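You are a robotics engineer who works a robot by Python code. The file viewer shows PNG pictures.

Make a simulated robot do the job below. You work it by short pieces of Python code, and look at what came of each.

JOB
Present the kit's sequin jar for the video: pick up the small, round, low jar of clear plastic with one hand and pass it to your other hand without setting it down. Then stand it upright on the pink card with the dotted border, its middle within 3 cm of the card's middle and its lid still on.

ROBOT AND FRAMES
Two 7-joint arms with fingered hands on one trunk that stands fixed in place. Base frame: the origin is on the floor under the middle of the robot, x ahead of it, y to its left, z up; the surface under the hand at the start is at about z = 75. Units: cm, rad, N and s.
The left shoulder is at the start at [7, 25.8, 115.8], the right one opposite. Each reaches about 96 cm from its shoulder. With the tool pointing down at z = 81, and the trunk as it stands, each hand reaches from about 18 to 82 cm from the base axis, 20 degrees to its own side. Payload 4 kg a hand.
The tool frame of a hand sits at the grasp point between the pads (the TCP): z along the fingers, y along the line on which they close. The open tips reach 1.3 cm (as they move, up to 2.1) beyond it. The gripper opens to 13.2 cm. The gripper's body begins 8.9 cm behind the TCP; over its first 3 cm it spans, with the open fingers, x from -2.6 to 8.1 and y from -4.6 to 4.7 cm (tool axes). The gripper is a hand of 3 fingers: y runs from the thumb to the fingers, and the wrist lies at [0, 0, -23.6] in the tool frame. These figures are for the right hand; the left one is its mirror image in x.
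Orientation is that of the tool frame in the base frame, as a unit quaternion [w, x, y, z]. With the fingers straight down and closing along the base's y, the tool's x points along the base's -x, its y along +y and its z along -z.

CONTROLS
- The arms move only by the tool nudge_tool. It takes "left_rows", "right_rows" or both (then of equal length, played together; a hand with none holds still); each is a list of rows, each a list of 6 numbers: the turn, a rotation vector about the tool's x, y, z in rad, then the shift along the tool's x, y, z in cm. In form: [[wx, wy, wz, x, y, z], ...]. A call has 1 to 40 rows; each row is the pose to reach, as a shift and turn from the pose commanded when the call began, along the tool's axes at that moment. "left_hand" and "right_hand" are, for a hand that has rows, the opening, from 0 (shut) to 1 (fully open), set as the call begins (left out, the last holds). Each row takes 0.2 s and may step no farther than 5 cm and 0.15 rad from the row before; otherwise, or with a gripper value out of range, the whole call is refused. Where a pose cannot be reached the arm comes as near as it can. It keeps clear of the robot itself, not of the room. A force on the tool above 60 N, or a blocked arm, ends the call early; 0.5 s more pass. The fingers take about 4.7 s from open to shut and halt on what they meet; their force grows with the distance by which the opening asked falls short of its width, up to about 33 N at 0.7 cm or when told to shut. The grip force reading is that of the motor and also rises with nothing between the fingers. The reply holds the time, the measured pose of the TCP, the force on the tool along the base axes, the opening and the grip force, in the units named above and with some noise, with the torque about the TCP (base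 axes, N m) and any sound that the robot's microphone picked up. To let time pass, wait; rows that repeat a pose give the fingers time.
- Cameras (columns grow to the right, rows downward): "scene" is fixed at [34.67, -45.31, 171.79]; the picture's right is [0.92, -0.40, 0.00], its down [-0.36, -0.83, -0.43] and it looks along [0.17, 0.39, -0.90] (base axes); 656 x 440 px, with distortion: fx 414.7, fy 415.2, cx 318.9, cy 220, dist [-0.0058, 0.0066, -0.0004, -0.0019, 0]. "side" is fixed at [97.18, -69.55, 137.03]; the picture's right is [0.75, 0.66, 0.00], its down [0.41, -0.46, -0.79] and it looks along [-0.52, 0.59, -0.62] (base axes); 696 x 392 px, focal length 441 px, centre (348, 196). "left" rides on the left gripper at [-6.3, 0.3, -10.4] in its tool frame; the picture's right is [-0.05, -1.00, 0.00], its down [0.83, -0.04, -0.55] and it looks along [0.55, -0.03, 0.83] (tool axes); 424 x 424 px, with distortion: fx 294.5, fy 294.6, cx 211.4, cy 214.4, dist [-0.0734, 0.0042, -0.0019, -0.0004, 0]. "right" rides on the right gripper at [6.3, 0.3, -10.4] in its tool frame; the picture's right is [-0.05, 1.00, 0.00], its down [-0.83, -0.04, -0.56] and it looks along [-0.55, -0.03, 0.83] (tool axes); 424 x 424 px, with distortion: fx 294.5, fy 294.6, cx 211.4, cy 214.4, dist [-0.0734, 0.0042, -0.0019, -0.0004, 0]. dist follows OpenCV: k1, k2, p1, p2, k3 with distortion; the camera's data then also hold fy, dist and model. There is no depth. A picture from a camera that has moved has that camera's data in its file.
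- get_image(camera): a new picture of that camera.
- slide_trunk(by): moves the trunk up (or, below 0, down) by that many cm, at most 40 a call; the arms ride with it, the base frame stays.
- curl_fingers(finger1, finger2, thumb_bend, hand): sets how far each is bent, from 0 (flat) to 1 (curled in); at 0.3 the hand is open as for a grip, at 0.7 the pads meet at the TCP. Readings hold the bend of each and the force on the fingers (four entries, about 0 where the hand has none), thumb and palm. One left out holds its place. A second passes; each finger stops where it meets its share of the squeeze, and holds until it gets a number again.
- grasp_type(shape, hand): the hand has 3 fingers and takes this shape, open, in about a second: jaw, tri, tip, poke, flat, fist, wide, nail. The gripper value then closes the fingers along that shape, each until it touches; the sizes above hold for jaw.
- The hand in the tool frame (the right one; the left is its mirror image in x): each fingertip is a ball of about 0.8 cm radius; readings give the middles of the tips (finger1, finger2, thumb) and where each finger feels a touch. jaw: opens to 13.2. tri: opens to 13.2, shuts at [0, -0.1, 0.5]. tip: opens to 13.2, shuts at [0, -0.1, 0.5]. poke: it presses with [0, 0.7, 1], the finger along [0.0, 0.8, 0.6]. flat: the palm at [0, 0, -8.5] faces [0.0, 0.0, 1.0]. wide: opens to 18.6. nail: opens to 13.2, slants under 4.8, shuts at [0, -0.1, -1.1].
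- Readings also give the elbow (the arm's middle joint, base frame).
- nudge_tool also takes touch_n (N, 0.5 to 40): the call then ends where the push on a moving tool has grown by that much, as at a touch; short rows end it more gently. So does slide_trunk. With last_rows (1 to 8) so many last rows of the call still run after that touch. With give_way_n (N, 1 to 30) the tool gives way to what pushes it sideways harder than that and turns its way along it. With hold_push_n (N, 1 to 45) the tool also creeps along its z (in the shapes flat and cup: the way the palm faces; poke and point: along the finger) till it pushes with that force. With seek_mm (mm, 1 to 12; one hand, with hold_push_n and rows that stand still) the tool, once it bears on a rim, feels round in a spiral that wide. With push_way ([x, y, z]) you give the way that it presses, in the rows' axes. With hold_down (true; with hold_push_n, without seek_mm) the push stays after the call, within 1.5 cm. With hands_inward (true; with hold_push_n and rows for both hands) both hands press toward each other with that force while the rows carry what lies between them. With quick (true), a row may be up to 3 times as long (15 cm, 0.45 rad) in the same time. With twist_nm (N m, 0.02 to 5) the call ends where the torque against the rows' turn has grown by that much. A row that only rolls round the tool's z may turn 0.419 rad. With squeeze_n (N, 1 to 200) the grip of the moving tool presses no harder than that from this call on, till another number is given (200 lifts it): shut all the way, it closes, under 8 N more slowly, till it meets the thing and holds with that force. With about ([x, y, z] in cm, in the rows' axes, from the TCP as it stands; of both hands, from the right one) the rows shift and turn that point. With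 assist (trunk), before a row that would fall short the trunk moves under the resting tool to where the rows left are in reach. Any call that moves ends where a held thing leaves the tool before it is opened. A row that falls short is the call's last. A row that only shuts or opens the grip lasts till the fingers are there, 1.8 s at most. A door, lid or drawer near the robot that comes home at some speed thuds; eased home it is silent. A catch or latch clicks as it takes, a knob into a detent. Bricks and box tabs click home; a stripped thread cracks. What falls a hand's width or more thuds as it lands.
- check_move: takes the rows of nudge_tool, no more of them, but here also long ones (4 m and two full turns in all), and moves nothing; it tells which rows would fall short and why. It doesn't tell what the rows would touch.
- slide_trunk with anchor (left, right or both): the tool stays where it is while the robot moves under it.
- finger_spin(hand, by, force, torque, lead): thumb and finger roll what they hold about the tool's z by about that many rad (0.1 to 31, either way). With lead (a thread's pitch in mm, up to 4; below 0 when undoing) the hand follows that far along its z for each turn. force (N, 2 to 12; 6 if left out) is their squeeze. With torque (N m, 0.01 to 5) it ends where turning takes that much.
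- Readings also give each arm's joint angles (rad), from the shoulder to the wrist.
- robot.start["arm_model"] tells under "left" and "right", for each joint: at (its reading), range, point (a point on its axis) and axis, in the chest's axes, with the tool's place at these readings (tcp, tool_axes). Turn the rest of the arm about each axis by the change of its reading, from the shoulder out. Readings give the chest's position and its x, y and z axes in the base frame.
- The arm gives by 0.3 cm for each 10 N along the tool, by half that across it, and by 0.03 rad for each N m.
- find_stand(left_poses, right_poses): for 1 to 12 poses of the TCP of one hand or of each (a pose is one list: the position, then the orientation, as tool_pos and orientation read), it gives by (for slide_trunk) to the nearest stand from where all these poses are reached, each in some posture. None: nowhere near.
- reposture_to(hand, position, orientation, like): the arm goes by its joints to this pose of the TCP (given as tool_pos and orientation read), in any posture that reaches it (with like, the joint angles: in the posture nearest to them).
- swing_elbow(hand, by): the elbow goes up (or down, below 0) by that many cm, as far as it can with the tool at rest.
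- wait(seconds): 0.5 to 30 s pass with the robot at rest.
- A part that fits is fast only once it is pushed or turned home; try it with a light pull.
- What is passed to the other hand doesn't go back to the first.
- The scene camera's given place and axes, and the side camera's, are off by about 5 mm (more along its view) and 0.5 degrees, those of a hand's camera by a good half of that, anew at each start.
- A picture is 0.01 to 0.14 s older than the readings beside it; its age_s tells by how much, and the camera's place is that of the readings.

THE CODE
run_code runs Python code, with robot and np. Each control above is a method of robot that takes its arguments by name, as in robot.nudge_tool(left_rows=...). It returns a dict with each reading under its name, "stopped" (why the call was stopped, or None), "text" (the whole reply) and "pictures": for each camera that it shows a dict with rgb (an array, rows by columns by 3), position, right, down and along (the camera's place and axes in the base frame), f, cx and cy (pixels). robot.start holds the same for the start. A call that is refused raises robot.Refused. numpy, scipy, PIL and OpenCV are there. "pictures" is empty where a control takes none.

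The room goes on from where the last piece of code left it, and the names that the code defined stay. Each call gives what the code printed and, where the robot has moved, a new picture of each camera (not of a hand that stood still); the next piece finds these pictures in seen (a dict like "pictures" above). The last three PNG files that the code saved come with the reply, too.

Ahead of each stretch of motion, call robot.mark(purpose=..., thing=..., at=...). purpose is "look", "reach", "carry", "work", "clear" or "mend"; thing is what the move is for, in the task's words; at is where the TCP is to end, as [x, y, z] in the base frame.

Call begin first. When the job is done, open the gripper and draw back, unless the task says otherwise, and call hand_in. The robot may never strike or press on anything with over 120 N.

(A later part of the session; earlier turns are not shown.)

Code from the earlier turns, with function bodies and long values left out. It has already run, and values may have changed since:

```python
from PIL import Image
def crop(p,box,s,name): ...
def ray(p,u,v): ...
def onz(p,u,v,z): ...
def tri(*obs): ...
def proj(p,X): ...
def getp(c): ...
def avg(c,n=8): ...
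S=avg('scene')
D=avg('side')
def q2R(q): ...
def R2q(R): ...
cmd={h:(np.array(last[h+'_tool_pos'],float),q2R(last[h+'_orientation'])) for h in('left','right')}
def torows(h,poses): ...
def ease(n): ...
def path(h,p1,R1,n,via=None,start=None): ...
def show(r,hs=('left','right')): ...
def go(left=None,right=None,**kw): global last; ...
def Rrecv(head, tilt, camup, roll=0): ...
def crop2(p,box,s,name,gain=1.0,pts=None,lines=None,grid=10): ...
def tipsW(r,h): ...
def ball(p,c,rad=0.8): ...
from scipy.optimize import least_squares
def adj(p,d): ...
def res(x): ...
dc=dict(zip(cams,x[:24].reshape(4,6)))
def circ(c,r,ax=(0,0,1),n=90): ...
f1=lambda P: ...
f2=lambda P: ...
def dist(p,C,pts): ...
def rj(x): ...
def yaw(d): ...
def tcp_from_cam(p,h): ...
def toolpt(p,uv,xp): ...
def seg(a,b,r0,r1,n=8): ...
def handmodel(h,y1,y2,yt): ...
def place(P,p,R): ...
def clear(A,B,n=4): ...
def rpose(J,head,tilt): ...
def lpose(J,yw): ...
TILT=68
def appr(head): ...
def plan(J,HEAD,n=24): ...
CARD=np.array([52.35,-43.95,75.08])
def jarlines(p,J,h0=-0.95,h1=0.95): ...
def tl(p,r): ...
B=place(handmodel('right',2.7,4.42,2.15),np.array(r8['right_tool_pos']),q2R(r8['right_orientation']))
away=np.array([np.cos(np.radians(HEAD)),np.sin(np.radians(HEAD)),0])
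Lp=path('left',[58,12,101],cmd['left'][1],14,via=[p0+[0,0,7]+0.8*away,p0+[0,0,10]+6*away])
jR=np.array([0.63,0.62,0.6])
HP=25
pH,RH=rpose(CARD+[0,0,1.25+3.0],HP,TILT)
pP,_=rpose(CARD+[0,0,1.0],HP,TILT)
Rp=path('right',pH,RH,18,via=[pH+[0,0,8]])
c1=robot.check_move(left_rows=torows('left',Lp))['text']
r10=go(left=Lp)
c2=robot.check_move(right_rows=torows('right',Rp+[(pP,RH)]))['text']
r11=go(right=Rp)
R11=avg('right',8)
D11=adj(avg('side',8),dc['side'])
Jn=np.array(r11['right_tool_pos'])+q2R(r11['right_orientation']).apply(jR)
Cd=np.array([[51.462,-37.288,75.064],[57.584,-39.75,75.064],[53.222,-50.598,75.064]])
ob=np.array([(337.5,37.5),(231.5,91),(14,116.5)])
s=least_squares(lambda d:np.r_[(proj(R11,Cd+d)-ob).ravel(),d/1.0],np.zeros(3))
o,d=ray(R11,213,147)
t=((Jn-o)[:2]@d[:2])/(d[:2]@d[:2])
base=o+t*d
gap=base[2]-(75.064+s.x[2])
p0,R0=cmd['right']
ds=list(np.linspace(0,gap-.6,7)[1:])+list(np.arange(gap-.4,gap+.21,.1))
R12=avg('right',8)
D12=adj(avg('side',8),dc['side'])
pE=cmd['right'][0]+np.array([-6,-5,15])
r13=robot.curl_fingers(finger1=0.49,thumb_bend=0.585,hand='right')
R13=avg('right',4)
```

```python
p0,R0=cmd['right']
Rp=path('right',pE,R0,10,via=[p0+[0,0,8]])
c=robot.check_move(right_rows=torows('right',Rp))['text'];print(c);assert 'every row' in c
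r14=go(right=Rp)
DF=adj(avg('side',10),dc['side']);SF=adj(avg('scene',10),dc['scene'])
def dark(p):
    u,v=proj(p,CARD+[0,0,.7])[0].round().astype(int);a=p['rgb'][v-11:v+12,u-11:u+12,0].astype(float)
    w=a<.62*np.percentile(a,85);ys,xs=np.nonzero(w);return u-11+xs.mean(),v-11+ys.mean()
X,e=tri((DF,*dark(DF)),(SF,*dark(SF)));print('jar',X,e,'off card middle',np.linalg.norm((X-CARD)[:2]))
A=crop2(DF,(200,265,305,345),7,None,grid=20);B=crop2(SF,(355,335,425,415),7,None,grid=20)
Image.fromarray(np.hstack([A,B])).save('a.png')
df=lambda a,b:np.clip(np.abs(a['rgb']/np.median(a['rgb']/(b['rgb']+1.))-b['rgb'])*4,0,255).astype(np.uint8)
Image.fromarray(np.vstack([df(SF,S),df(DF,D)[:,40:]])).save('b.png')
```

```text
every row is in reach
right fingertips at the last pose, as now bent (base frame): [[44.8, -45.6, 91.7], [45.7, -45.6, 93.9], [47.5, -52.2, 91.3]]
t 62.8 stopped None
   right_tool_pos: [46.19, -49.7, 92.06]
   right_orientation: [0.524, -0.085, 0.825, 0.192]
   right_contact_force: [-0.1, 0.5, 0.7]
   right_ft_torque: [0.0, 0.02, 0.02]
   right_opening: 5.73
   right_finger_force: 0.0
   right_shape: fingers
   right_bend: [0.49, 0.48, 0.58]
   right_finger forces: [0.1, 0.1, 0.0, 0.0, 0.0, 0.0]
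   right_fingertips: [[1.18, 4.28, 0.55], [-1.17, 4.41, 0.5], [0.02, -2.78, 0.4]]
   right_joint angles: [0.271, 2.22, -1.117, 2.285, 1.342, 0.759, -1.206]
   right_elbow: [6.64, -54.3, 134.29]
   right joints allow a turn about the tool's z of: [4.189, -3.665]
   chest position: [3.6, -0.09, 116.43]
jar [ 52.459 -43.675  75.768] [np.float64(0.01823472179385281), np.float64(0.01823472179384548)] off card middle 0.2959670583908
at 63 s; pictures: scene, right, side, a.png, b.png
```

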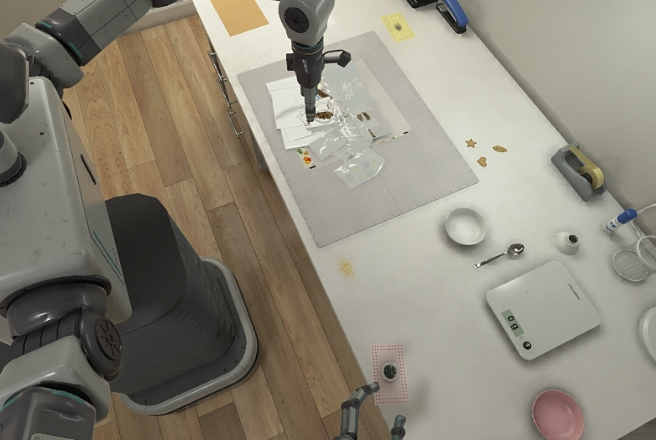

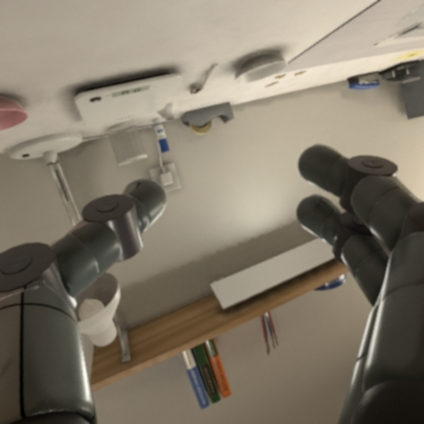

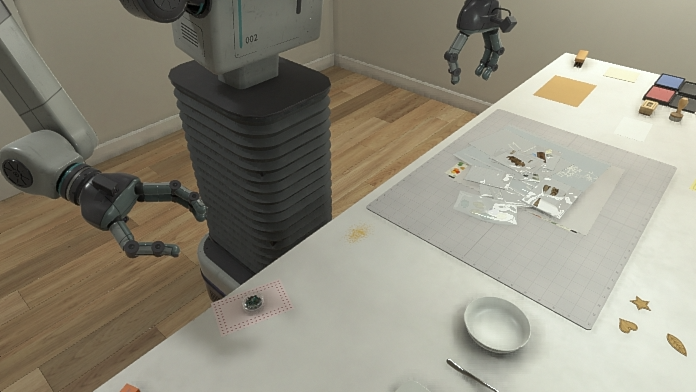

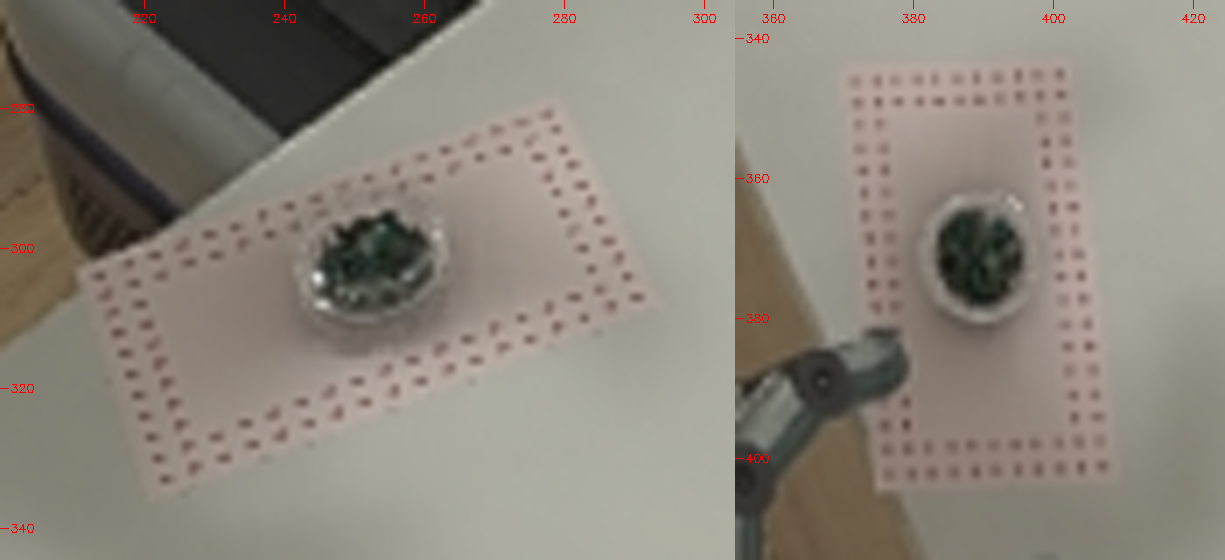

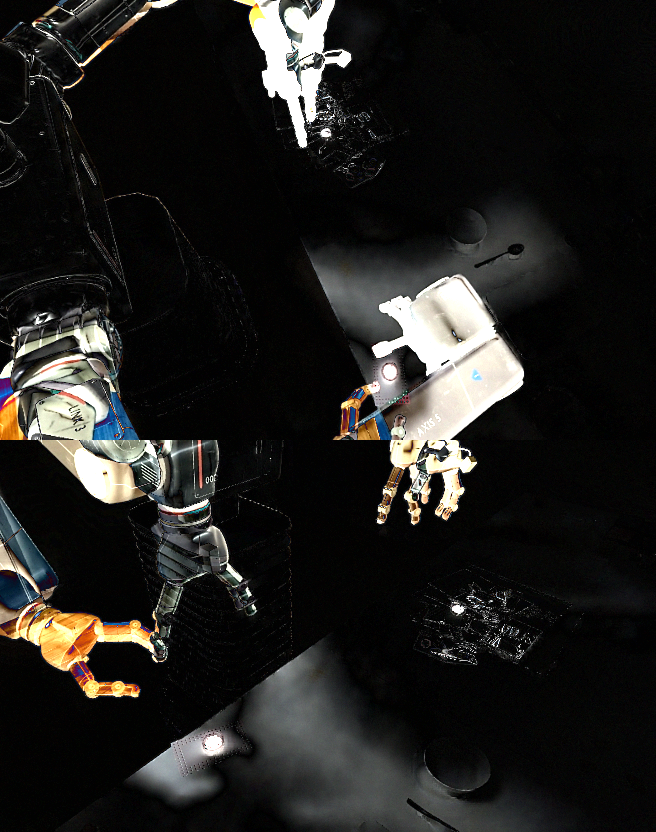

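Request:
hand_in()

```text
Handed in.
```

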